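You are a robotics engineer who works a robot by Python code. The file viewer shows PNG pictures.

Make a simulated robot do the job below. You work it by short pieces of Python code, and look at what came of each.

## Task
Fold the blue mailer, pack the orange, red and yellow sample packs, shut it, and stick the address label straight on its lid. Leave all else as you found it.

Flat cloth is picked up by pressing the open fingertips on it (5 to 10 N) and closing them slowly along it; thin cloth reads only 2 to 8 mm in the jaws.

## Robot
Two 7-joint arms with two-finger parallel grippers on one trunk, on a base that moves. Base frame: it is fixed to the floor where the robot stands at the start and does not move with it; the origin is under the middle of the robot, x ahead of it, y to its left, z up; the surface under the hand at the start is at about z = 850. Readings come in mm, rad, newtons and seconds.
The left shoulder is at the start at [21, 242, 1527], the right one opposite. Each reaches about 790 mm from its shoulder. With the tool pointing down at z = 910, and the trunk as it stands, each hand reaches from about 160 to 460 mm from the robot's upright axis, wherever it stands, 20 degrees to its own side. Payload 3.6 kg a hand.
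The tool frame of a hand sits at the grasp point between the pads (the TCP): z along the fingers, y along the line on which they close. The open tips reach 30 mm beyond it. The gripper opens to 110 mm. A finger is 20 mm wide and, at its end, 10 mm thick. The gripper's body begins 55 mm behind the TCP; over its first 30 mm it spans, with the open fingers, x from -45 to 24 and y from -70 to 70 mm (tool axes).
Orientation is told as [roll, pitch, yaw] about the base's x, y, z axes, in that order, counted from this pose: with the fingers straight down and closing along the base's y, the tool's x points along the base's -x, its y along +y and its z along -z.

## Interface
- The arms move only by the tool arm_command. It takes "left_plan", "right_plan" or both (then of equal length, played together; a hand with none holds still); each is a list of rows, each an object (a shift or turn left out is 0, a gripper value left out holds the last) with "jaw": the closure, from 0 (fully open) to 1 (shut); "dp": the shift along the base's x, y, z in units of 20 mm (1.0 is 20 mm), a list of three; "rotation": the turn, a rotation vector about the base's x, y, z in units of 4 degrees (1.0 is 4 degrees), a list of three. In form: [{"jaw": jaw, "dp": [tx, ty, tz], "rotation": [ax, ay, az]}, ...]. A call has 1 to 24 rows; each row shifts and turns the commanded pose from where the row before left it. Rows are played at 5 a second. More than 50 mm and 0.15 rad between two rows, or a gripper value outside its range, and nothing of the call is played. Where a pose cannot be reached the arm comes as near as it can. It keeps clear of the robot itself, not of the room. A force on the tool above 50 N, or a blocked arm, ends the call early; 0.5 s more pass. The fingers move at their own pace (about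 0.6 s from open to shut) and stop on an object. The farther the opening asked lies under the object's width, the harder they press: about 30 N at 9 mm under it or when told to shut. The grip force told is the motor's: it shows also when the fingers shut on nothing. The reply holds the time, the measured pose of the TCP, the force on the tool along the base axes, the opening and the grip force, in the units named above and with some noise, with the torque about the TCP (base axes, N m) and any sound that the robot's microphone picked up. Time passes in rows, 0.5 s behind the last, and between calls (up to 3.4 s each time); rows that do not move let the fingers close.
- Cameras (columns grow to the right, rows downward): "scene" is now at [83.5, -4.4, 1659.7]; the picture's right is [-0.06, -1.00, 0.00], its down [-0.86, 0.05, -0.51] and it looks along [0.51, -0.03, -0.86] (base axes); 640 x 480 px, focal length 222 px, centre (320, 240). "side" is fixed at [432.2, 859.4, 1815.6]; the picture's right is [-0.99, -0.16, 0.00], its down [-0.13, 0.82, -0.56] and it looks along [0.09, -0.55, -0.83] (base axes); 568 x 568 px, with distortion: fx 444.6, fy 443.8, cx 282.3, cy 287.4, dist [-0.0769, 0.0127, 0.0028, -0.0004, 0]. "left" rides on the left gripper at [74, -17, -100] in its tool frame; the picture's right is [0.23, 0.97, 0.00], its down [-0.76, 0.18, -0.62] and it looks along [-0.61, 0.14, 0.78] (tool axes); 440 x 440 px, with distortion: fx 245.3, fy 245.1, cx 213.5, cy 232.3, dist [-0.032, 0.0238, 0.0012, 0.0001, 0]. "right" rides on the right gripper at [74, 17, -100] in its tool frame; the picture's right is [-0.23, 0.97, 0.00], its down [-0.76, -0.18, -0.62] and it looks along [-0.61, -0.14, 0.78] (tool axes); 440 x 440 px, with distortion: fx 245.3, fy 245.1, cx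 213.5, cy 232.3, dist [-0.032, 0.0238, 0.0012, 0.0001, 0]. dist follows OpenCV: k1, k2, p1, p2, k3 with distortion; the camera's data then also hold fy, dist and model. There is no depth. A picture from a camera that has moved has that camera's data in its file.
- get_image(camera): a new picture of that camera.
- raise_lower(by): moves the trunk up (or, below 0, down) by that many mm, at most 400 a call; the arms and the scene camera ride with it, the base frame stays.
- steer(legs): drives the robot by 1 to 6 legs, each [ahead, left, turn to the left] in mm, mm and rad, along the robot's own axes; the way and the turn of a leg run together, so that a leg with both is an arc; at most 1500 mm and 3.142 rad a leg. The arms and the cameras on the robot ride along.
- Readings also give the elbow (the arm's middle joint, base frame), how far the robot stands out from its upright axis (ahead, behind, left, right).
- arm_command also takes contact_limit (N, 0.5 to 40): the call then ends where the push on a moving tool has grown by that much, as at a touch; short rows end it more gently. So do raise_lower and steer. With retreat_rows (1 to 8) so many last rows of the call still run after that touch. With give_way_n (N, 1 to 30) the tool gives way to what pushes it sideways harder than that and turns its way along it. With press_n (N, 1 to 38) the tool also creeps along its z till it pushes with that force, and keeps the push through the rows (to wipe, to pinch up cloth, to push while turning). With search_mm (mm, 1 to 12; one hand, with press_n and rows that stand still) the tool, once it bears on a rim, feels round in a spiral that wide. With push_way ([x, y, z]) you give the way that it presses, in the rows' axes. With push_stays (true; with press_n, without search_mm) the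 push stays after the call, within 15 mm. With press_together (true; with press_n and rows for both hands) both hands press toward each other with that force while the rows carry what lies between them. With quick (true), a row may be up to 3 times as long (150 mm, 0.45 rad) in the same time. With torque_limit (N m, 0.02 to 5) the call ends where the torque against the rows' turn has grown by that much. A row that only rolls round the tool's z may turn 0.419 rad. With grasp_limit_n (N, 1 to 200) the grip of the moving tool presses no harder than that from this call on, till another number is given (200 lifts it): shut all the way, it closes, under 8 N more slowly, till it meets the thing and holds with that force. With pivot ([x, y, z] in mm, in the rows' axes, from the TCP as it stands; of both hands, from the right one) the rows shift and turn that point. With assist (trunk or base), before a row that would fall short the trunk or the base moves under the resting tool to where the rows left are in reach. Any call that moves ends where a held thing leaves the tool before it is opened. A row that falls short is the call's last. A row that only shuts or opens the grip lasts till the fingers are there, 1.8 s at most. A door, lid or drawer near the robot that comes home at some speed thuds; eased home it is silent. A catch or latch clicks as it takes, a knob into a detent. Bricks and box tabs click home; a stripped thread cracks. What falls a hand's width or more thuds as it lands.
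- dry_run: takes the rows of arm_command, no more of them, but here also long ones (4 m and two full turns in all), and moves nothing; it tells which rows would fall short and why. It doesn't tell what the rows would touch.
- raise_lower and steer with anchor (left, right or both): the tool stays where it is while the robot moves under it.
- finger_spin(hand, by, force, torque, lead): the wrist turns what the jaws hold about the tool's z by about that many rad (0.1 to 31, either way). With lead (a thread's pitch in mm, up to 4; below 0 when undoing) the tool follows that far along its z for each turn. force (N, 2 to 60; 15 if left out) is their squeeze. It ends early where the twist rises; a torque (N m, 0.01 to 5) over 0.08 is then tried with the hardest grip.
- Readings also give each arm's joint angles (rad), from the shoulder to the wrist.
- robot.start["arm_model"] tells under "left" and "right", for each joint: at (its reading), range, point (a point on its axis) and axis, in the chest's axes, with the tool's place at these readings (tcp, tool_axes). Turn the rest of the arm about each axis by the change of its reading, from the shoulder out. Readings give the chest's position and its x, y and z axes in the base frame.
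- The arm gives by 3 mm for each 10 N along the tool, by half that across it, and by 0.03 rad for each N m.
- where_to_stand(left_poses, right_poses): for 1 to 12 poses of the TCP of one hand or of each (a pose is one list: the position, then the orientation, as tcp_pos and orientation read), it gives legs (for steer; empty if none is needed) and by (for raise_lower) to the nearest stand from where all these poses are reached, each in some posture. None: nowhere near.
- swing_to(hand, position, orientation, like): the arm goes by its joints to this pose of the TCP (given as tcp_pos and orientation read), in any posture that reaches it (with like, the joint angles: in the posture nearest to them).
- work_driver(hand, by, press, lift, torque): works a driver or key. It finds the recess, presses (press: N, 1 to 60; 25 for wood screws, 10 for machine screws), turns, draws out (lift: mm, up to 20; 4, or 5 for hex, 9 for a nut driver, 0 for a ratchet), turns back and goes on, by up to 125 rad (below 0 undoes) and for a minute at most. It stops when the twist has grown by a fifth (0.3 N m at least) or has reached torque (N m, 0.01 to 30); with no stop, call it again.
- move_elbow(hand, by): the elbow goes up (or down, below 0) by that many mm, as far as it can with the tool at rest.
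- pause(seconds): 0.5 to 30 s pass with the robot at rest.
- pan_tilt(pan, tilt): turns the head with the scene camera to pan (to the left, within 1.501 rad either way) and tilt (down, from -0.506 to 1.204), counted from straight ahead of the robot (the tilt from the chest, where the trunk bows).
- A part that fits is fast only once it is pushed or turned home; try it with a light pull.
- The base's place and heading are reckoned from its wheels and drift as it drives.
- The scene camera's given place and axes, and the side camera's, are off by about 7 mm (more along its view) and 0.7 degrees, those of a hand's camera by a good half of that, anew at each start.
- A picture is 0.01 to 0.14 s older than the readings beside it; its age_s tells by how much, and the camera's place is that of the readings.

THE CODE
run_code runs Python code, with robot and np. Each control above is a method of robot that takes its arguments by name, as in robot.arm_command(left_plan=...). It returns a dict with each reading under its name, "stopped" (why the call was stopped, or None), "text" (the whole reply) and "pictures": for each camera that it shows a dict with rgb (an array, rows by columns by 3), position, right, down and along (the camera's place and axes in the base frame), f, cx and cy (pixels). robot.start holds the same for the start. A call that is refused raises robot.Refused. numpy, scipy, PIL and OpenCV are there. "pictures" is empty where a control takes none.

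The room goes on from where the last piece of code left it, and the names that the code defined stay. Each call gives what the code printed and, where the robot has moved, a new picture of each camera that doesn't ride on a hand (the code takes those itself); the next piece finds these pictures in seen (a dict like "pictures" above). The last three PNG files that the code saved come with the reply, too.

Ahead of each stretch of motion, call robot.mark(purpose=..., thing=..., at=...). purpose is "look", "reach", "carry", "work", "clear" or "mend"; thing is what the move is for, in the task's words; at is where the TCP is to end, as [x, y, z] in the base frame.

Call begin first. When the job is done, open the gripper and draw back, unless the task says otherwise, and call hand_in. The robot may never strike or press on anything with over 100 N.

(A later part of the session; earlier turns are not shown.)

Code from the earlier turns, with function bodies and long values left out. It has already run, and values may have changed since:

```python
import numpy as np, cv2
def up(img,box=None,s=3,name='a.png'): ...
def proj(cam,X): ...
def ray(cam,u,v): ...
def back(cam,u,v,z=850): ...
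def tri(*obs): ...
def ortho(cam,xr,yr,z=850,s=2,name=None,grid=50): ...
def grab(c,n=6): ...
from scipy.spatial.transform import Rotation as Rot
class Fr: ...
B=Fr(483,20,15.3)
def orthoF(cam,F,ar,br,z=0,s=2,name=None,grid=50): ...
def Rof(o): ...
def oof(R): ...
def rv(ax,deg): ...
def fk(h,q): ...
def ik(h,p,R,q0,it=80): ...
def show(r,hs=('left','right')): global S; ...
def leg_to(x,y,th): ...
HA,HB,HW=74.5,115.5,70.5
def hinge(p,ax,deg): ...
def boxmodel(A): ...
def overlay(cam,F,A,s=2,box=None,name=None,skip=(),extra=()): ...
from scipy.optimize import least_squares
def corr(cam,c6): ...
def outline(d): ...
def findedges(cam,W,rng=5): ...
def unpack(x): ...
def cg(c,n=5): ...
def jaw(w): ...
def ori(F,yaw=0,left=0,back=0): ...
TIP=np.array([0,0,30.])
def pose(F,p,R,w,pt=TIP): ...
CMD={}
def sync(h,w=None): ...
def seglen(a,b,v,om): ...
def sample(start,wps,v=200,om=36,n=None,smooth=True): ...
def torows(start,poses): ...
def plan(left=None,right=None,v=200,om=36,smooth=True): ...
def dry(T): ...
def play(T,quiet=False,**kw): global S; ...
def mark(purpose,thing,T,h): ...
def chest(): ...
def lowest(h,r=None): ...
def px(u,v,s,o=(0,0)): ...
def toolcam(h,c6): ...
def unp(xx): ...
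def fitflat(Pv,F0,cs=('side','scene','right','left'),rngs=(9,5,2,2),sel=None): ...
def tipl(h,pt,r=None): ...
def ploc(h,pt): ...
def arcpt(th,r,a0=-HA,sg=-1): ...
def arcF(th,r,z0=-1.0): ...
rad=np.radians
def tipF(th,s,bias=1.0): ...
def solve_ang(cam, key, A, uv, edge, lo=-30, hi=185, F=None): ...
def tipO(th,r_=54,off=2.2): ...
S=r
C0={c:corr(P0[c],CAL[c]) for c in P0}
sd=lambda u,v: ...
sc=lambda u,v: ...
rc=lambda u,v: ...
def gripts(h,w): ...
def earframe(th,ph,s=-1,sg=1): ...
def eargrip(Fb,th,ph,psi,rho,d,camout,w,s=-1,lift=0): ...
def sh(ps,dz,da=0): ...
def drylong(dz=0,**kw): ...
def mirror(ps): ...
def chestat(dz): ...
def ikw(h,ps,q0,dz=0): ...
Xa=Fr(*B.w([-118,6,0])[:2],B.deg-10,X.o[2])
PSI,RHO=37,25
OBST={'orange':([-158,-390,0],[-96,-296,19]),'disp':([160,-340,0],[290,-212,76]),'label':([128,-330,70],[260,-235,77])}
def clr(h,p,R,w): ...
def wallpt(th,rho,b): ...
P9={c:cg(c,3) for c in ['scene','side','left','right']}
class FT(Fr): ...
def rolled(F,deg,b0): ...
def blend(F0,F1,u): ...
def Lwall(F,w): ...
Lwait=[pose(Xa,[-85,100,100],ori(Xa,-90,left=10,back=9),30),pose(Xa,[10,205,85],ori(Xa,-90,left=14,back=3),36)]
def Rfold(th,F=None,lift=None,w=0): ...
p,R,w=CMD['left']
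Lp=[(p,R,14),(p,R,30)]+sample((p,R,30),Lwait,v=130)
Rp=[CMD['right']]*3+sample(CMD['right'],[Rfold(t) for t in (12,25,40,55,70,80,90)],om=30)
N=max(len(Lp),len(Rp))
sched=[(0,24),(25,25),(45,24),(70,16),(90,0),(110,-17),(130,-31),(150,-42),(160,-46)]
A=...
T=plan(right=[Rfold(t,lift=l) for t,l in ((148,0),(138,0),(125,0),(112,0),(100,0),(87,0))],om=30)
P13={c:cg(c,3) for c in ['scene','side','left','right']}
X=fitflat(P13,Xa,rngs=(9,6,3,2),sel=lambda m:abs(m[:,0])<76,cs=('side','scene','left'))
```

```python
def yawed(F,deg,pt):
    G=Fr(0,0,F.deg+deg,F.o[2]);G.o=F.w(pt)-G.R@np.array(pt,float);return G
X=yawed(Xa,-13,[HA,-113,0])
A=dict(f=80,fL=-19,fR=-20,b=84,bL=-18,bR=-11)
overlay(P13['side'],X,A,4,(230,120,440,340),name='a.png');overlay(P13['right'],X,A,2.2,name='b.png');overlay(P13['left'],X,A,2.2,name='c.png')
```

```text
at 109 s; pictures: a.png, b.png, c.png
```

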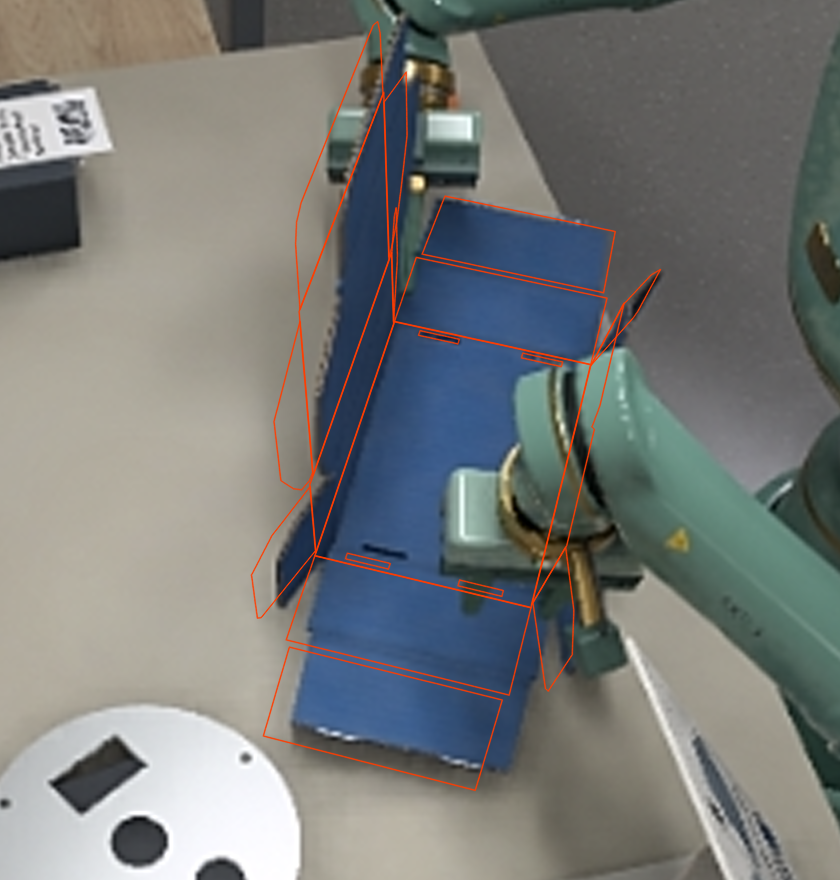

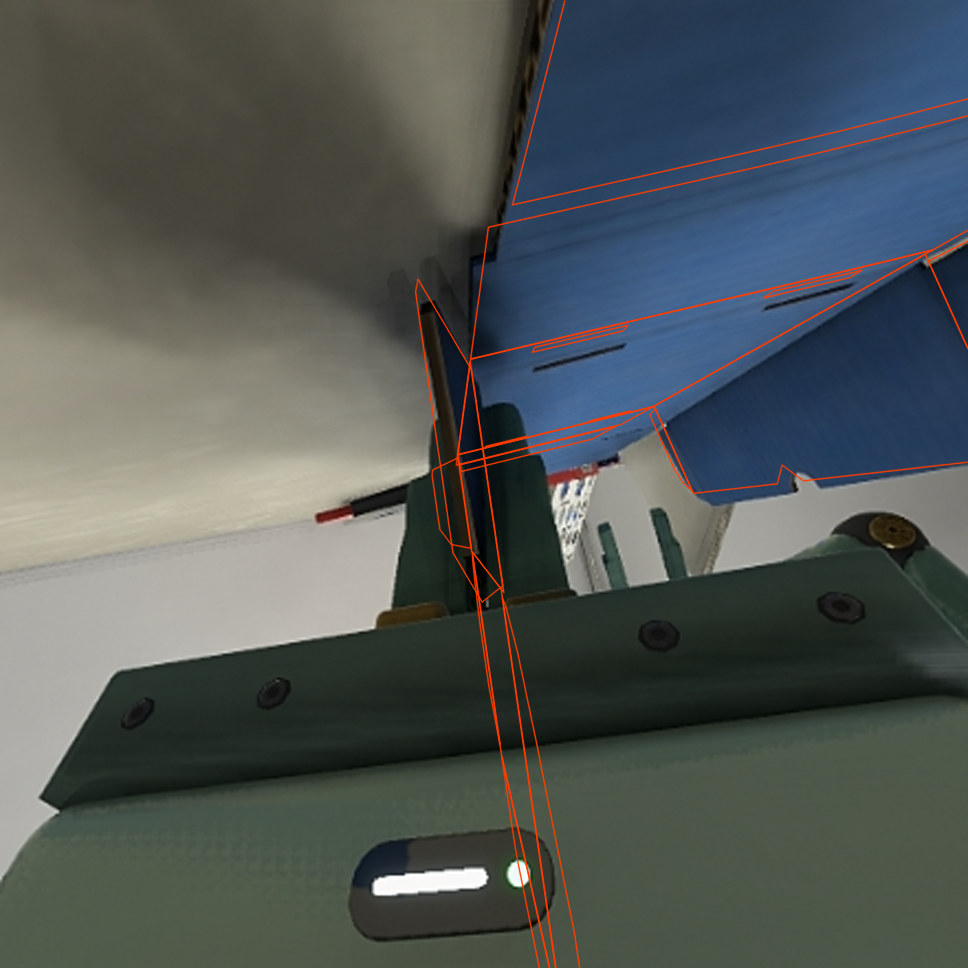

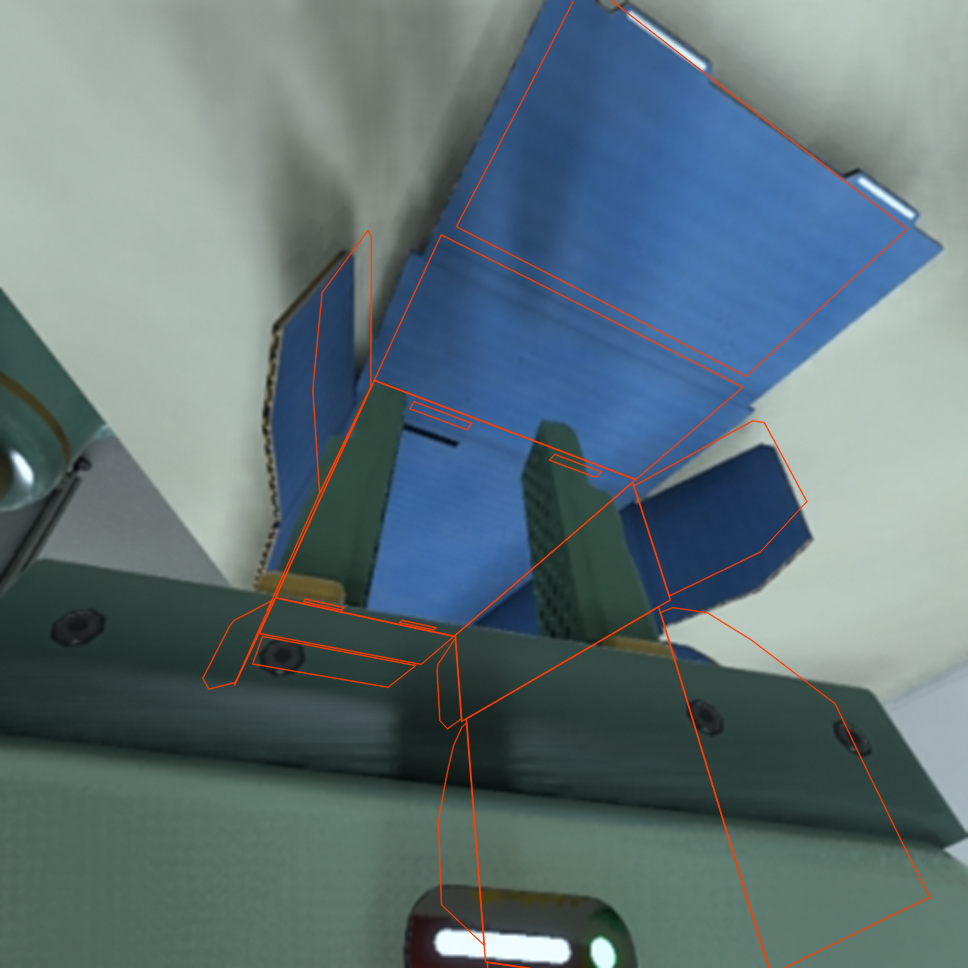

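```python
def panelT(A):
    g=lambda k:A.get(k,0.); zt=1.1; T={'floor':np.eye(4)}
    T['f']=hinge([-HA,0,zt],[0,1,0],g('f'));T['b']=hinge([HA,0,zt],[0,-1,0],g('b'))
    T['lid']=T['b']@hinge([145,0,zt],[0,-1,0],g('lid'));T['t']=T['lid']@hinge([290,0,zt],[0,-1,0],g('t'))
    for s,n in ((1,'L'),(-1,'R')):
        for k in 'fb': T[k+n]=T[k]@hinge([0,113*s,zt],[s,0,0],g(k+n))
        T['d'+n]=T['lid']@hinge([0,105*s,zt],[s,0,0],g('d'+n));T['o'+n]=hinge([0,HB*s,zt],[s,0,0],g('o'+n))
        T['i'+n]=T['o'+n]@hinge([0,188*s,zt],[s,0,0],g('i'+n)/2)@hinge([0,193*s,zt],[s,0,0],g('i'+n)/2)
    return T
def bpt(A,pan,a,b): return (panelT(A)[pan]@[a,b,1.1,1])[:3]
def fitpts(obs,F0,A,keys=(),dof=6,prior=10):
    def mk(z):
        zz=np.zeros(6);zz[[0,1,5,2,3,4][:dof]]=z[:dof]
        return FT(F0.w(zz[:3]),F0.R@Rot.from_rotvec(rad(zz[3:])).as_matrix()),{**A,**{k:A.get(k,0)+z[dof+i] for i,k in enumerate(keys)}}
    def res(z):
        F_,A_=mk(z);return np.concatenate([proj(c,F_.w(bpt(A_,*m)))-uv for c,m,uv in obs]+[z[dof:]/prior])
    s=least_squares(res,np.zeros(dof+len(keys)),loss='soft_l1');F_,A_=mk(s.x)
    print('fit',np.round(s.x[:dof],1),{k:round(float(A_[k]),1) for k in keys},'res',np.round(s.fun[:2*len(obs)],1));return F_,A_
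l=lambda u,v:px(u,v,2.2);s_=lambda u,v:px(u,v,4,(230,120));Lc,Rc_,Sc=P13['left'],P13['right'],P13['side']
obs=[(Lc,('iL',68.6,262.3),l(943,247)),(Lc,('oL',74.5,187.5),l(755,409)),(Lc,('oL',-74.5,187.5),l(410,251)),(Lc,('fL',-81,182),l(345,250)),(Lc,('fL',-127,182),l(272,327)),
(Lc,('bL',81,182),l(773,449)),(Lc,('bL',127,182),l(813,538)),(Rc_,('floor',54,-109),l(535,370)),(Rc_,('floor',24,-109),l(624,346)),(Rc_,('floor',-24,-109),l(765,309)),(Rc_,('floor',-54,-109),l(853,285)),
(Rc_,('oR',74.5,-187.5),l(471,258)),(Sc,('iL',68.6,262.3),s_(293,728)),(Sc,('iL',-68.6,262.3),s_(510,772)),(Sc,('iR',68.6,-262.3),s_(442,199)),(Sc,('iR',-68.6,-262.3),s_(613,232)),(Rc_,('f',-135,0),l(797,474))]
Xt,A=fitpts(obs,X,A,keys=('f','fL','bL','b','oL','oR'))
print(B.l(Xt.o),Xt.deg-B.deg,[Xt.w([a,b,0])[2]-X.o[2] for a in(-HA,HA) for b in(-HB,HB)])
Rm=Xt.R.T@Rof(S['right_orientation']);print(Rm.round(2),Xt.l(np.array(S['right_tcp_pos'])+Rof(S['right_orientation'])@TIP))
overlay(P13['side'],Xt,A,4,(230,120,440,340),name='a.png');overlay(P13['scene'],Xt,A,5,(200,130,450,330),name='b.png')
```

```text
fit [-3.6  3.3  1.9 10.1  3.5 -1.2] {'f': 77.5, 'fL': -15.8, 'bL': -18.6, 'b': 86.0, 'oL': 0.9, 'oR': 0.6} res [-0.1 -0.4 -1.5  0.1 -0.2  0.8 -1.2  0.2  0.9 -0.3  0.9 -1.1 -0.2  0.4 -0.3  0.1 -0.2  0.  -0.3 -0.3 -0.5 -0.1  1.   0.2 -2.8 -2.1 -2.3 -0.1 -1.5  0.8 -1.6  1.2  2.4  0.6]
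[-90.73957397  19.33083245  11.20512974] -21.141706169383593 [np.float64(1.5585334005357936), np.float64(15.425263498127151), np.float64(4.796409000620997), np.float64(18.663139098212355)]
[[ 0.03 -0.99 -0.17]
 [-0.65 -0.15  0.74]
 [-0.76  0.09 -0.65]] [  76.05697863 -122.49300341   22.22936486]
at 109 s; pictures: a.png, b.png
```

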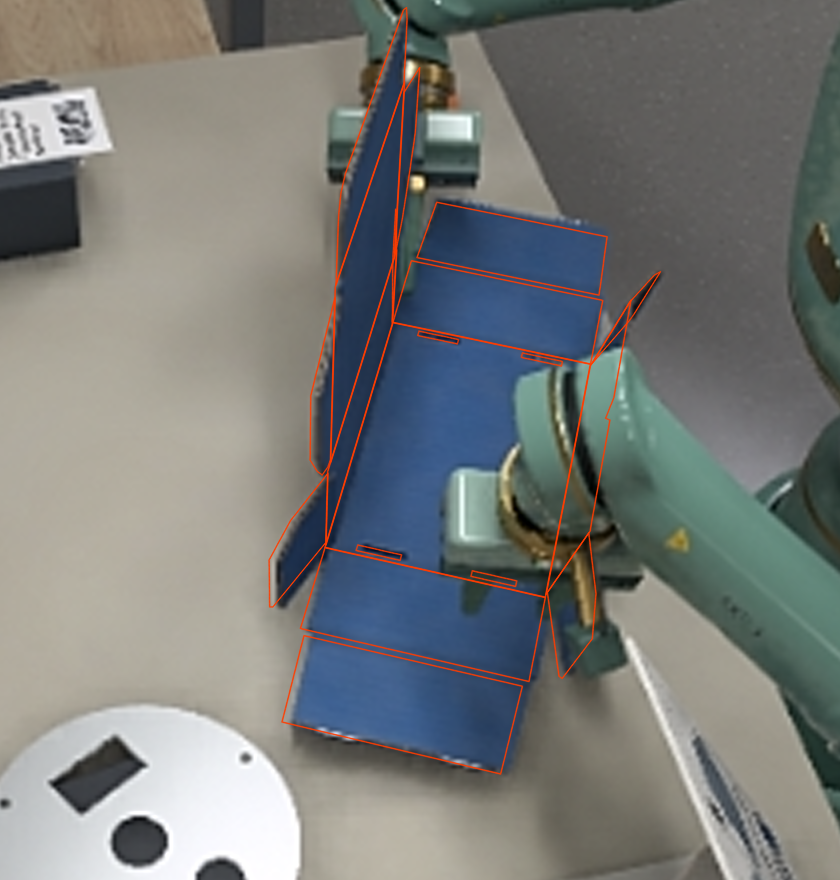

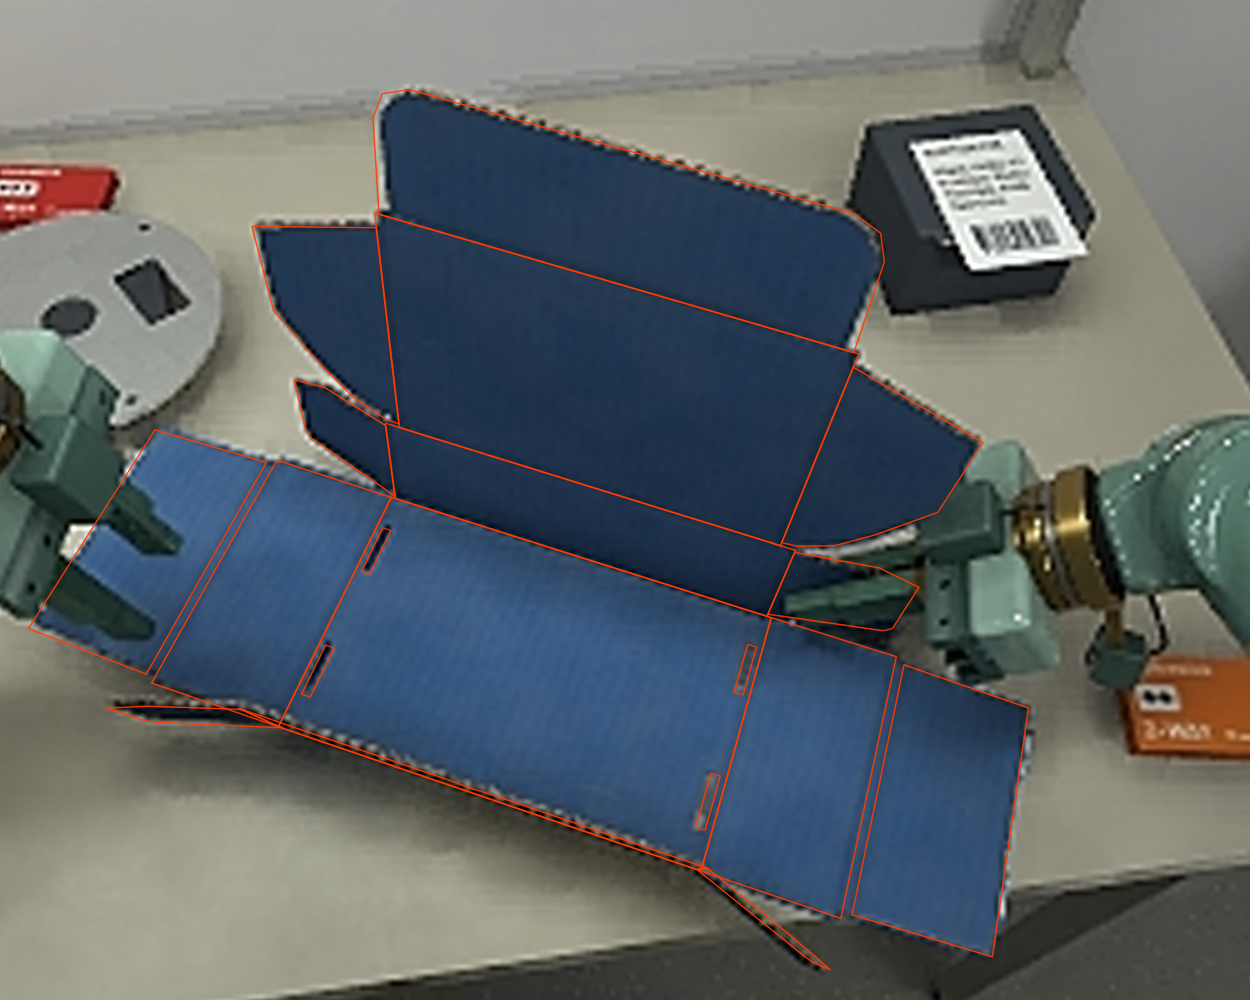

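```python
Q,e=tri((C0['side'],264.5,330.5),(P9['scene'],213.3,192.3));print('disc',B.l(Q).round(),e)
OBST['disc']=([72,212,0],[268,408,45])
# levelled frame: keep the right end of the back crease where it is
Xn=Fr(0,0,B.deg-19,X.o[2]);pc=Xt.w([HA,-113,0]);pc[2]=X.o[2];Xn.o=pc-Xn.R@np.array([HA,-113,0]);print(B.l(Xn.o))
def rigid(ps,F0,F1): return (F1.w(F0.l(ps[0])),F1.R@F0.R.T@ps[1],ps[2])
Rm_=(np.array(S['right_tcp_pos']),Rof(S['right_orientation']),0)
Rlev=rigid(Rm_,Xt,Xn)
Rr=Xn.R@rv([0,1,0],2.5)@Xn.R.T;c_=Xn.w([HA,0,1]);Rlev=(c_+Rr@(Rlev[0]-c_)-[0,0,0.5],Rr@Rlev[1],0)   # wall to 83.5
TH=83.5
Lpre=eargrip(Xn,TH,0,64,26,92,0,56,s=1);Lin=eargrip(Xn,TH,4,62,8.5,47,0,56,s=1);Lh=eargrip(Xn,TH,8,62,5.8,47,0,0,s=1)
for q in (Lpre,Lin,Lh): print(clr('left',*q),B.l(q[0]-190*q[1][:,2]).round())
print(clr('right',*Rlev))
# general pushing pose: finger sf (+1/-1 = tool +y/-y) presses the outer face of a panel
def fingerpts(sf,w):
    zs=np.r_[np.arange(30,5,-2.5),5.01];zt=np.arange(5,-56,-3.)
    a=[[x,sf*(w/2+t),z] for x in(-10,0,10) for t in(0,5,10) for z in zs if not(t==10 and z>27)]+[[x,sf*(w/2+8),29] for x in (-10,10)]+[[x,sf*(w/2+t),z] for x in(-10,0,10) for t in(0,8,15) for z in zt]
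    return np.array(a,float)
def push(F,A,pan,ab,R,w,sf,gap=0.,zt=24):
    T=panelT(A)[pan];Rp=F.R@T[:3,:3];op=F.w(T[:3,3]);poly=boxmodel({})[pan][:,:2].astype(np.float32)
    fp=np.vstack([fingerpts(s,w) for s in np.atleast_1d(sf)]);ref=np.array([0,np.mean(sf)*(w/2+5),zt])
    p=op+Rp@np.array([*ab,0])-R@ref;L=(fp@R.T+p-op)@Rp
    ins=np.array([cv2.pointPolygonTest(poly,(float(q[0]),float(q[1])),True)>-1 for q in L])
    return (p-Rp[:,2]*(L[ins,2].max()+gap),R,w)
A=dict(f=79,fL=-17,fR=-20,b=TH,bL=8)
def bRpath(F):
    return [push(F,{**A,'bR':ph},'bR',(HA+rho,-113-d_),ori(F,90,left=-sl,back=bk),w,-1) for ph,rho,d_,sl,bk,w in
     ((-8,28,40,45,-4,34),(15,30,48,33,0,46),(45,32,52,20,4,48),(75,32,52,8,8,48),(105,32,52,0,12,44),(135,32,52,0,14,34),(162,32,52,0,14,24))]
def fRpath(F):
    return [push(F,{**A,'fR':ph},'fR',(-HA-rho,-113-d_),ori(F,90,left=-sl,back=bk),w,-1) for ph,rho,d_,sl,bk,w in
     ((-20,36,50,24,4,6),(15,36,50,20,6,20),(55,36,50,12,8,48),(90,36,50,6,10,66),(120,36,50,4,10,62),(150,36,50,4,10,40),(168,36,50,4,10,22))]
up1=pose(Xn,[0,-80,90],ori(Xn,90,back=12,left=-5),24);up2=pose(Xn,[-110,-170,90],ori(Xn,90,back=5,left=-22),6)
print(drylong(0,left=[Lpre,Lin,Lh],right=[Rlev]*3+bRpath(Xn)+[up1,up2]+fRpath(Xn)))
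for q in bRpath(Xn)+fRpath(Xn): print(Xn.l(q[0]+q[1]@TIP).round(),end=' ')
```

```text
disc [163. 311.  27.] [array([-0.8, -0.7]), array([-0.5,  0.6])]
[-95.46773438  18.30812195   1.0942935 ]
{'tab': 19, 'orange': 493, 'disp': 387, 'label': 406, 'disc': 16} [ 97. 271. 224.]
{'tab': 2, 'orange': 450, 'disp': 354, 'label': 374, 'disc': 28} [ 72. 239. 205.]
{'tab': 3, 'orange': 449, 'disp': 371, 'label': 388, 'disc': 28} [ 62. 241. 203.]
{'tab': 14, 'orange': 22, 'disp': 171, 'label': 144, 'disc': 352}
right hand would fall short: row 12, 13 (row 12: joint 4 at its end (1 is at the shoulder); short by 62.0 mm and 0.14 rad; another posture of the arm reaches the last pose
[  71. -148.   24.] [  46. -158.   26.] [  22. -156.   29.] [   4. -137.   28.] [  -0. -111.   27.] [ 13. -85.  27.] [ 39. -66.  26.] [-123. -151.   24.] [ -96. -162.   29.] [ -76. -150.   33.] [ -69. -123.   34.] [-67. -98.  34.] [-71. -74.  33.] [-78. -65.  31.]
at 109 s; pictures: scene, side
```

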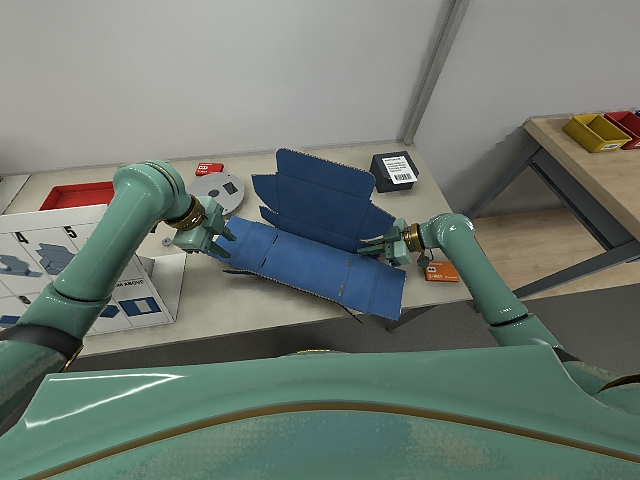

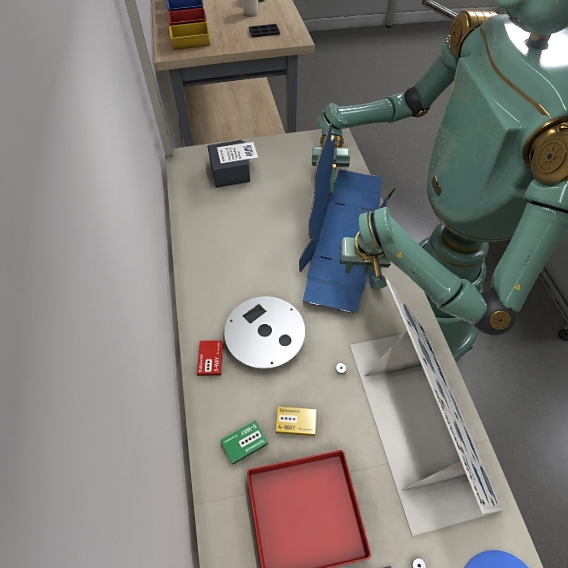

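```python
def sidepath(F,s,a0=0,yaw=0,hook=True):
    n='L' if s>0 else 'R';sf=-s if yaw==0 else s;out=[]
    for sg,ps,r_,sl,w,aa in ((0,0,69,35,2,a0),(12,12,66,35,2,a0),(30,24,58,35,2,a0*0.8),(52,26,52,33,4,a0*0.5),(74,26,51,29,15,a0*0.2),(90,30,51,25,36,0),(90,60,51,22,54,0)):
        R=ori(F,yaw,left=s*sl);A_={'o'+n:sg,'i'+n:ps}
        T_=panelT(A_)['i'+n];zt=30 if sg+ps>=55 else 16
        if sg+ps<55:   # card edge rides on the finger's back
            e=F.w((T_@[aa,s*262.3,0,1])[:3]);out.append((e-R@np.array([0,sf*(w/2+10),14]),R,w))
        else: out.append(push(F,A_,'i'+n,(aa,s*(193+r_)),R,w,sf,zt=28))
    for ps,sl in ((90,20),(110,17),(130,12),(150,7),(165,3),(174,0)):
        R=ori(F,yaw,left=s*sl);T_=panelT({'o'+n:90,'i'+n:ps})['i'+n];c=(T_@[0,s*(193+51),0,1])[:3]
        w=(abs(s*(HB+1.4)-c[1]))/np.cos(rad(sl))+(2 if ps<100 else 0)
        out.append((F.w(c)-R@np.array([0,sf*w/2,30]),R,w))
    return out
for q in sidepath(Xn,-1,-55): print(Xn.l(q[0]+q[1]@[0,q[2]/2,30]).round(),round(q[2]),end=' | ')
print()
for hd,ctr in((-19,(-98,18)),(-8,(-90,8))):
  Fx=Fr(*B.w([*ctr,0])[:2],B.deg+hd,X.o[2]);Lh_=eargrip(Fx,TH,8,62,5.8,47,0,0,s=1)
  u1=pose(Fx,[0,-80,90],ori(Fx,90,back=12,left=-5),24);u2=pose(Fx,[-110,-170,85],ori(Fx,90,back=0,left=-22),6);u3=pose(Fx,[-75,-100,85],ori(Fx,80,back=5,left=-8),50);u4=pose(Fx,[-60,-280,30],ori(Fx,10,left=-30),2)
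  for dz in(0,-50,-80):
    print(hd,dz,'A',drylong(dz,left=[Lh_],right=bRpath(Fx)+[u1,u2]+fRpath(Fx)))
    print(hd,dz,'B',drylong(dz,left=[Lh_],right=[bRpath(Fx)[2],fRpath(Fx)[-1],u3,u4]+sidepath(Fx,-1,-55 if hd<-15 else 0)))
```

```text
[ -55. -261.  -19.] 2 | [ -55. -254.   26.] 2 | [ -44. -223.   77.] 2 | [ -27. -181.  108.] 4 | [ -11. -134.  123.] 15 | [  0. -96. 120.] 36 | [ -0. -74. 102.] 54 | [  0. -61.  78.] 62 | [  0. -63.  60.] 56 | [  0. -71.  44.] 47 | [ -0. -84.  31.] 33 | [ -0. -96.  25.] 21 | [   0. -104.   23.] 13 | 
-19 0 A right hand would fall short: row 9, 10 (row 9: joint 4 at its end (1 is at the shoulder); short by 56.0 mm and 0.14 rad; another posture of the arm reaches the last pose
-19 0 B every row is in reach
-19 -50 A every row is in reach
-19 -50 B every row is in reach
-19 -80 A every row is in reach
-19 -80 B every row is in reach
-8 0 A right hand would fall short: row 9 (row 9: joint 4 at its end (1 is at the shoulder); short by 13.0 mm and 0.035 rad; another posture of the arm reaches the last pose
-8 0 B every row is in reach
-8 -50 A every row is in reach
-8 -50 B every row is in reach
-8 -80 A every row is in reach
-8 -80 B every row is in reach
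at 109 s; pictures: scene, side
```

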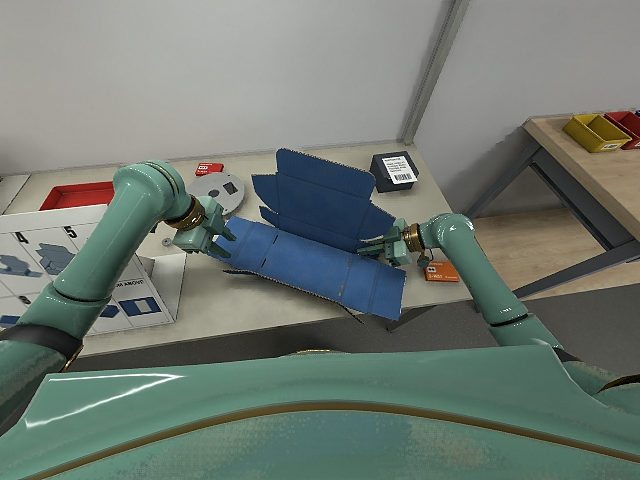

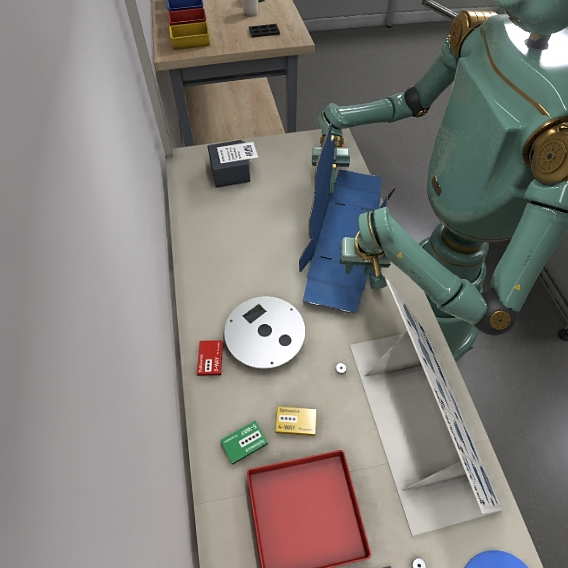

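```python
robot.mark(purpose='reach',thing='blue mailer',at=[float(v) for v in Lpre[0]])
r=robot.raise_lower(by=60,anchor='both');show(r)
sync('left',35);sync('right',0)
Xn2=Fr(*B.w([-104,16,0])[:2],Xn.deg,Xn.o[2]);Rlev2=rigid(Rlev,Xn,Xn2)
Lpre=eargrip(Xn2,TH,0,64,28,94,0,56,s=1)
T=plan(left=[pose(Xn2,[20,215,60],ori(Xn2,-92,left=22,back=-2),50),Lpre],right=[Rlev2],v=130,om=25)
if dry(T):
    mark('reach','blue mailer',T,'left');r=play(T)
    P14={c:cg(c,3) for c in ['scene','side','left','right']}
    X=fitflat(P14,Xn2,rngs=(6,3,2),sel=lambda m:(abs(m[:,0])<76));print(Xn2.l(X.o),X.deg-Xn2.deg)
    A=dict(f=79,fL=-17,fR=-20,b=TH,bL=-18,bR=-10)
    overlay(P14['side'],X,A,4,(230,120,440,340),name='a.png');overlay(P14['right'],X,A,2.2,name='b.png');overlay(P14['left'],X,A,2.2,name='c.png')
```

```text
t 110.7 stopped None
left B [-72.3 211.2 115.6] rpy [   3.2  -14.  -100. ] F [0.1 0.3 0.5] M [0.   0.01 0.01] open 35.1 0.0 elb [-326.  383.  229.] q [ 0.31  0.48 -0.4   1.87  1.56 -2.19 -0.4 ]
right B [ -67.2 -148.3   44.3] rpy [  5.3 -52.5  73.5] F [ 0.9 -0.6 -0.3] M [-0.1   0.05  0.04] open 2.3 29.3 elb [-375. -344.  208.] q [ 0.12  0.38 -0.24  1.51  1.71 -1.46 -0.9 ]
  > stops so far: 1, the hardest at 51 N
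7 rows: every row is in reach
t 112.8 stopped None
left B [ 43.4 198.8  55.7] rpy [  -7.3  -25.7 -105.8] F [-0.6 -0.3  0.2] M [0.01 0.04 0.  ] open 55.0 0.1 elb [-191.  293.  293.] q [ 0.82  0.18 -0.42  0.72  1.5  -2.   -1.1 ]
right B [ -75.  -147.5   43.5] rpy [ 11.5 -49.7  70.5] F [0.4 0.5 0.1] M [-0.01  0.05  0.02] open 2.3 30.4 elb [-367. -349.  210.] q [ 0.16  0.4  -0.3   1.49  1.74 -1.52 -0.81]
  > left joints allow a turn about the tool's z of: [1.745, -4.189]
  > right joints allow a turn about the tool's z of: [3.84, -2.094]
  > stops so far: 1, the hardest at 51 N
  left meas-cmd [-0.6  0.9 -1. ] [ 0.2  0.  -0. ]
  right meas-cmd [-2.3  0.3  1.5] [ 0.5 -0.2 -0.3]
{'side': 38, 'scene': 42, 'right': 5, 'left': 10} 0.61
[6.71622341 7.03482433 0.        ] -4.985510994585109
at 113 s; pictures: scene, side, a.png, b.png, c.png
```

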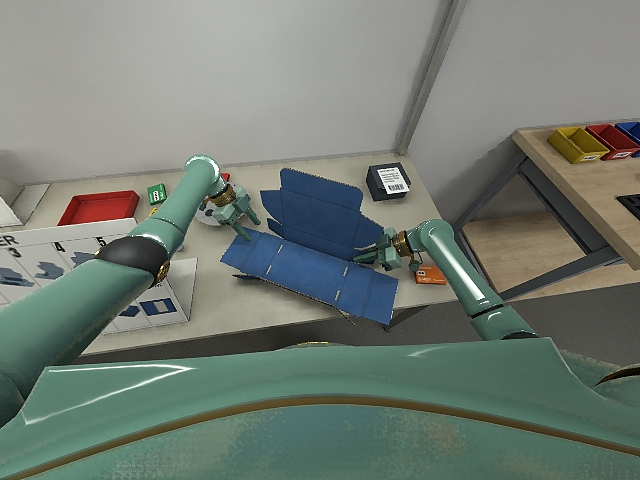

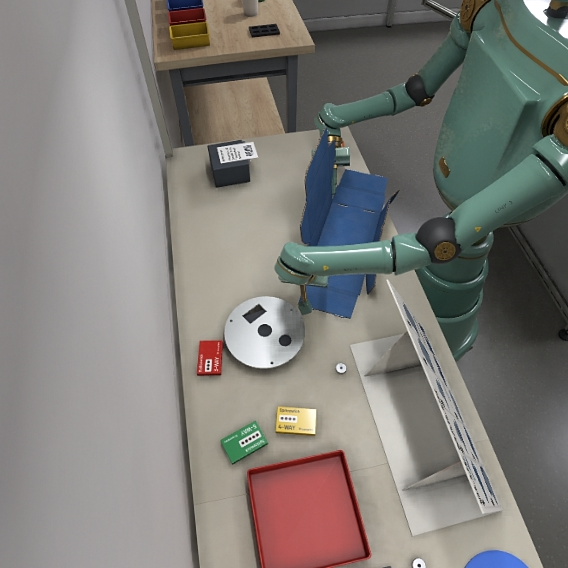

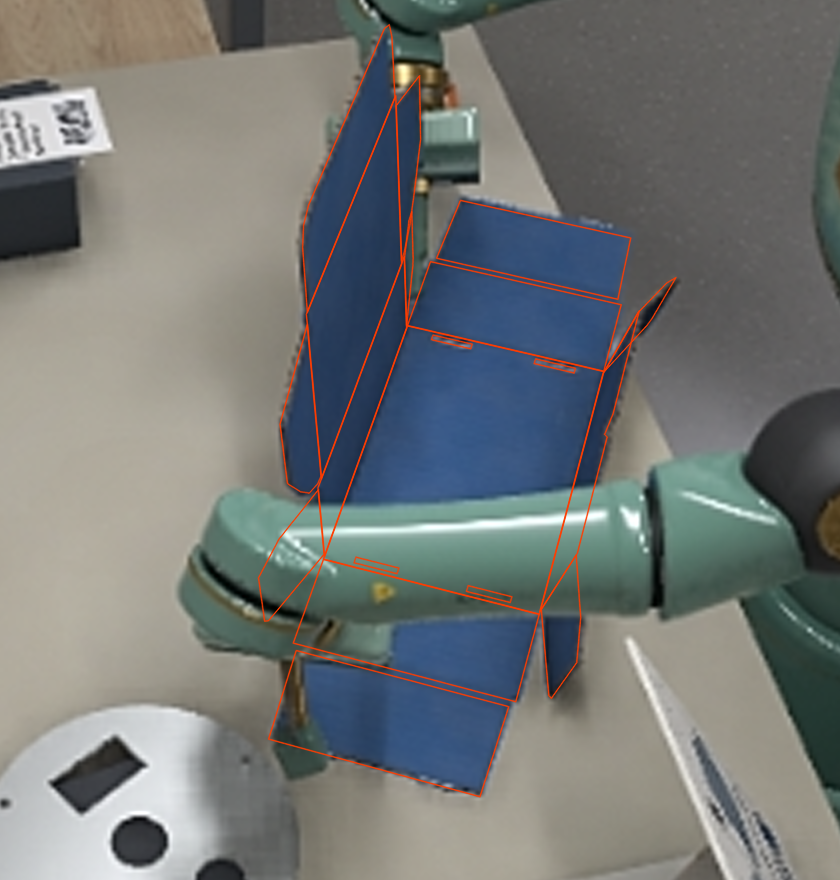

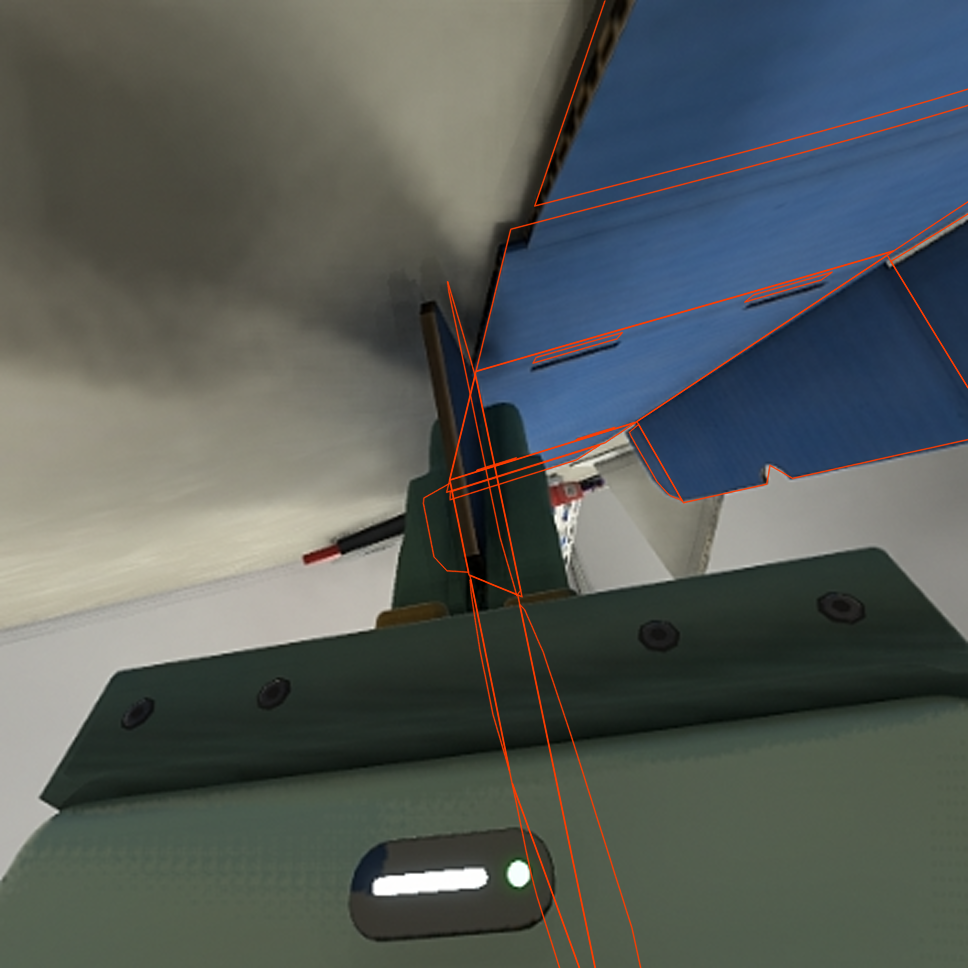

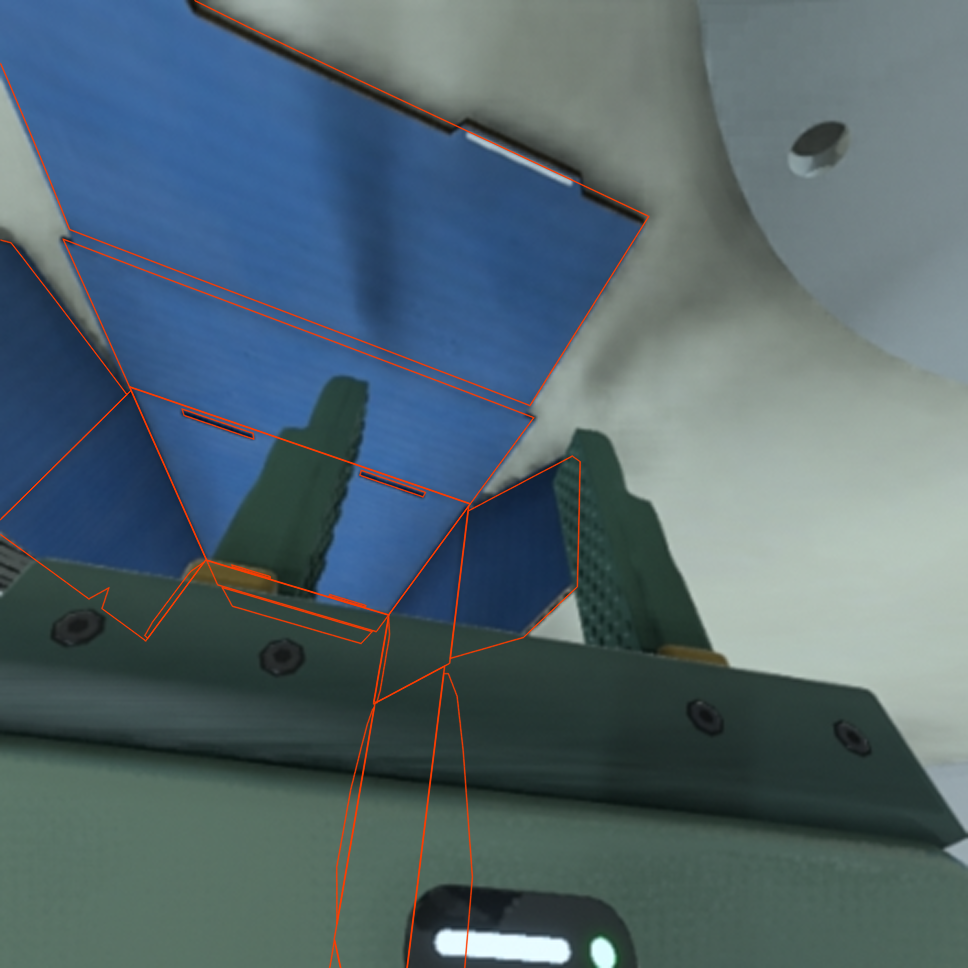

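```python
Xh=yawed(X,4,[HA,-113,0])
T=plan(left=[eargrip(X,TH,-8,64,20,82,0,54,s=1),eargrip(X,TH,-8,62,10,48,0,50,s=1)],v=90)
T['left']+=[eargrip(blend(X,Xh,u),TH,ph,62,rho,47,0,w,s=1) for u,ph,rho,w in((0.2,-5,9,38),(0.55,0,8,24),(0.85,5,6.8,14),(1,8,5.5,10),(1,8,5.0,0),(1,8,5.0,0))]
if dry(T):
    mark('reach','blue mailer',T,'left');r=play(T);print(lowest('left'))
    r=robot.arm_command(left_plan=[{'dp':[0,0,0]}]*3,press_n=22,push_way=[0,0,-1],push_stays=True);show(r);print(lowest('left'))
    P14={c:cg(c,3) for c in ['scene','side','left','right']}
    X=fitflat(P14,Xh,rngs=(6,3,2),sel=lambda m:(abs(m[:,0])<76));print(Xh.l(X.o),X.deg-Xh.deg)
    A=dict(f=79,fL=-17,fR=-20,b=TH,bL=8,bR=-10)
    overlay(P14['side'],X,A,4,(230,120,440,340),name='a.png');overlay(P14['right'],X,A,2.2,name='b.png');overlay(P14['left'],X,A,2.2,name='c.png')
```

```text
12 rows: left hand would fall short: row 2, 3 (row 2: the arm is stretched; short by 12.0 mm and 0.052 rad; another posture of the arm reaches the last pose; with assist the robot looks for a place from which the rows are in reach)
at 113 s; pictures: scene, side
```

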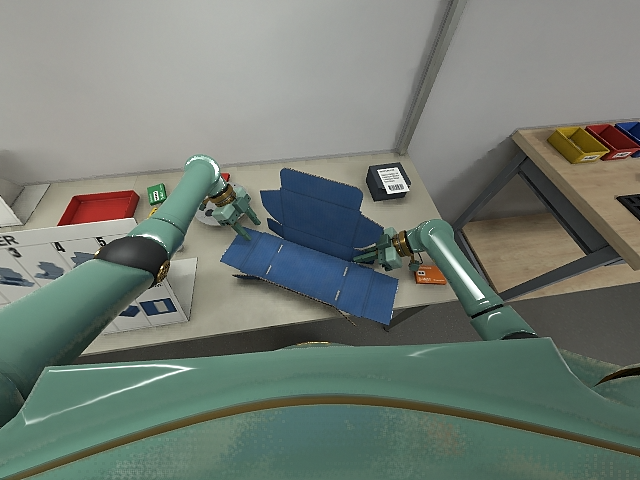

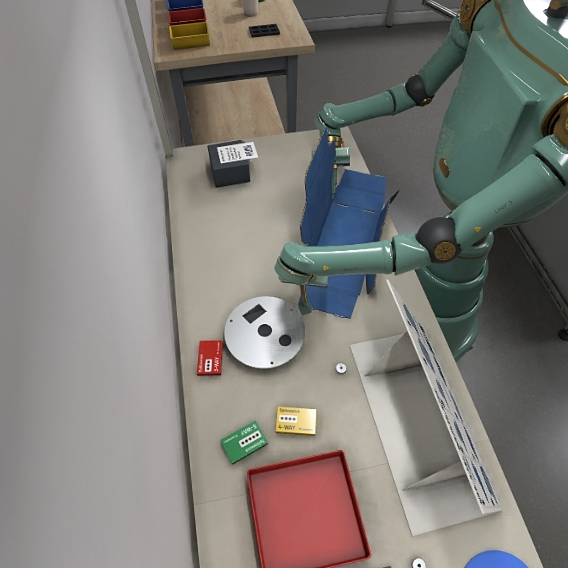

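```python
Rh=eargrip(Xh,TH,8,62,5,47,0,0,s=1)[1]
T=plan(left=[pose(X,[92,196,22],Rh,66),pose(X,[86,161,11],Rh,64)],v=80)
fin=eargrip(Xh,TH,8,62,5.0,47,0,0,s=1);p0=T['left'][-1][0]
T['left']+=[(p0+(fin[0]-p0)*u+[0,0,dz],Rh,w) for u,dz,w in((0.15,0,52),(0.45,0.5,36),(0.75,0.7,20),(1,0.5,10),(1,0,0),(1,0,0))]
if dry(T):
    mark('reach','blue mailer',T,'left');r=play(T);print(lowest('left'))
    r=robot.arm_command(left_plan=[{'dp':[0,0,0]}]*3,press_n=22,push_way=[0,0,-1],push_stays=True);show(r);print(lowest('left'))
    P14={c:cg(c,3) for c in ['scene','side','left','right']}
    X=fitflat(P14,Xh,rngs=(6,3,2),sel=lambda m:(abs(m[:,0])<76));print(Xh.l(X.o),X.deg-Xh.deg)
    A=dict(f=79,fL=-17,fR=-20,b=TH,bL=8,bR=-10)
    overlay(P14['side'],X,A,4,(230,120,440,340),name='a.png');overlay(P14['right'],X,A,2.2,name='b.png');overlay(P14['left'],X,A,2.2,name='c.png')
```

```text
12 rows: left hand would fall short: row 3 (row 3: the arm is stretched; short by 9.0 mm and 0.035 rad; another posture of the arm reaches the last pose; with assist the robot looks for a place from which the rows are in reach)
at 113 s; pictures: scene, side
```

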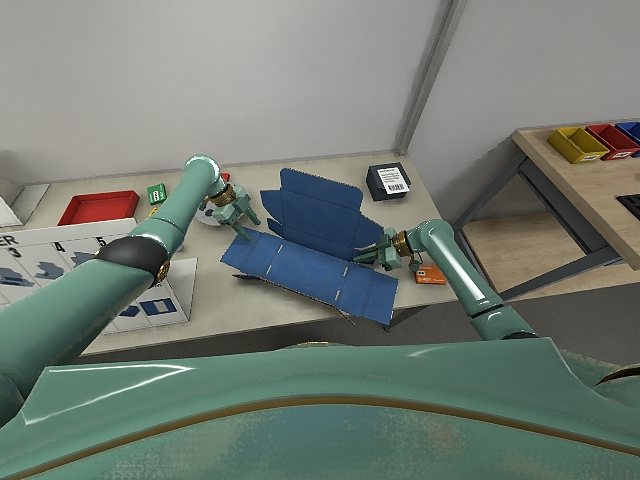

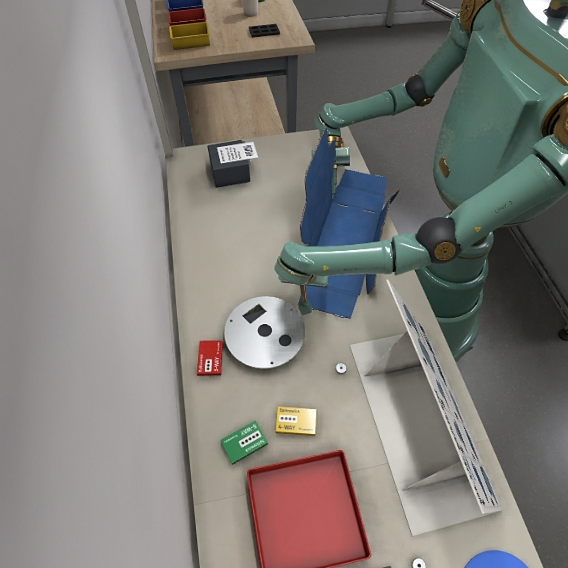

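```python
T=plan(left=[pose(X,[62,200,27],Rh,96),pose(X,[61,163,16],Rh,96)],v=70)
p0=T['left'][-1][0]
T['left']+=[(p0+(fin[0]-p0)*u+[0,0,dz],Rh,w) for u,dz,w in((0.1,0,80),(0.3,0.5,60),(0.55,0.7,40),(0.8,1,22),(1,0.7,10),(1,0,0),(1,0,0))]
print([clr('left',*q)['tab'] for q in T['left']], X.l(p0+Rh@[0,48,30]),X.l(p0+Rh@[0,-48,30]))
if dry(T):
    mark('reach','blue mailer',T,'left');r=play(T);print(lowest('left'))
    r=robot.arm_command(left_plan=[{'dp':[0,0,0]}]*3,press_n=22,push_way=[0,0,-1],push_stays=True);show(r);print(lowest('left'))
    P14={c:cg(c,3) for c in ['scene','side','left','right']}
    X=fitflat(P14,Xh,rngs=(6,3,2),sel=lambda m:(abs(m[:,0])<76));print(Xh.l(X.o),X.deg-Xh.deg)
    A=dict(f=79,fL=-17,fR=-20,b=TH,bL=8,bR=-10)
    overlay(P14['side'],X,A,4,(230,120,440,340),name='a.png');overlay(P14['right'],X,A,2.2,name='b.png');overlay(P14['left'],X,A,2.2,name='c.png')
```

```text
[19, 16, 13, 8, 6, 6, 6, 5, 4, 2, 2, 2] [107.646281   172.9584472   10.61912666] [ 14.353719   153.0415528   21.38087334]
12 rows: every row is in reach
t 120.4 stopped None
left B [ 20.6 158.5  34.9] rpy [ -7.5 -27.  -98.6] F [-0.5  0.   7.2] M [-0.07  0.17 -0.14] open 2.7 10.9 elb [-222.  288.  267.] q [ 0.69  0.17 -0.42  0.89  1.47 -1.92 -0.95]
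right B [ -74.7 -148.7   42.4] rpy [ 10.9 -49.1  70.9] F [-0.4  0.3  0.2] M [-0.35 -0.06  0.02] open 2.3 30.0 elb [-367. -349.  210.] q [ 0.16  0.41 -0.3   1.5   1.73 -1.52 -0.8 ]
  > left joints allow a turn about the tool's z of: [1.92, -4.014]
  > stops so far: 1, the hardest at 51 N
  left meas-cmd [0.4 0.7 0.6] [-0.1  0.3 -0.1]
853.0073126131839
t 121.3 stopped None
left B [ 20.5 158.6  35.8] rpy [ -7.3 -27.2 -99. ] F [-2.3 -0.1 21.1] M [-0.01  0.34 -0.34] open 3.0 11.8 elb [-217.  288.  264.] q [ 0.7   0.16 -0.42  0.87  1.47 -1.91 -0.97]
right B [ -76.  -147.8   43.1] rpy [ 10.6 -48.9  71.2] F [1.4 1.1 2.1] M [-0.46 -0.1   0.03] open 2.3 29.9 elb [-367. -349.  210.] q [ 0.16  0.41 -0.3   1.5   1.73 -1.52 -0.8 ]
  > left joints allow a turn about the tool's z of: [1.92, -4.014]
  > stops so far: 1, the hardest at 51 N
853.9179197508064
{'side': 32, 'scene': 34, 'right': 4, 'left': 0} 0.56
[-5.96181761 -1.42313649  0.        ] -1.2451607619693235
at 121 s; pictures: scene, side, a.png, b.png, c.png
```

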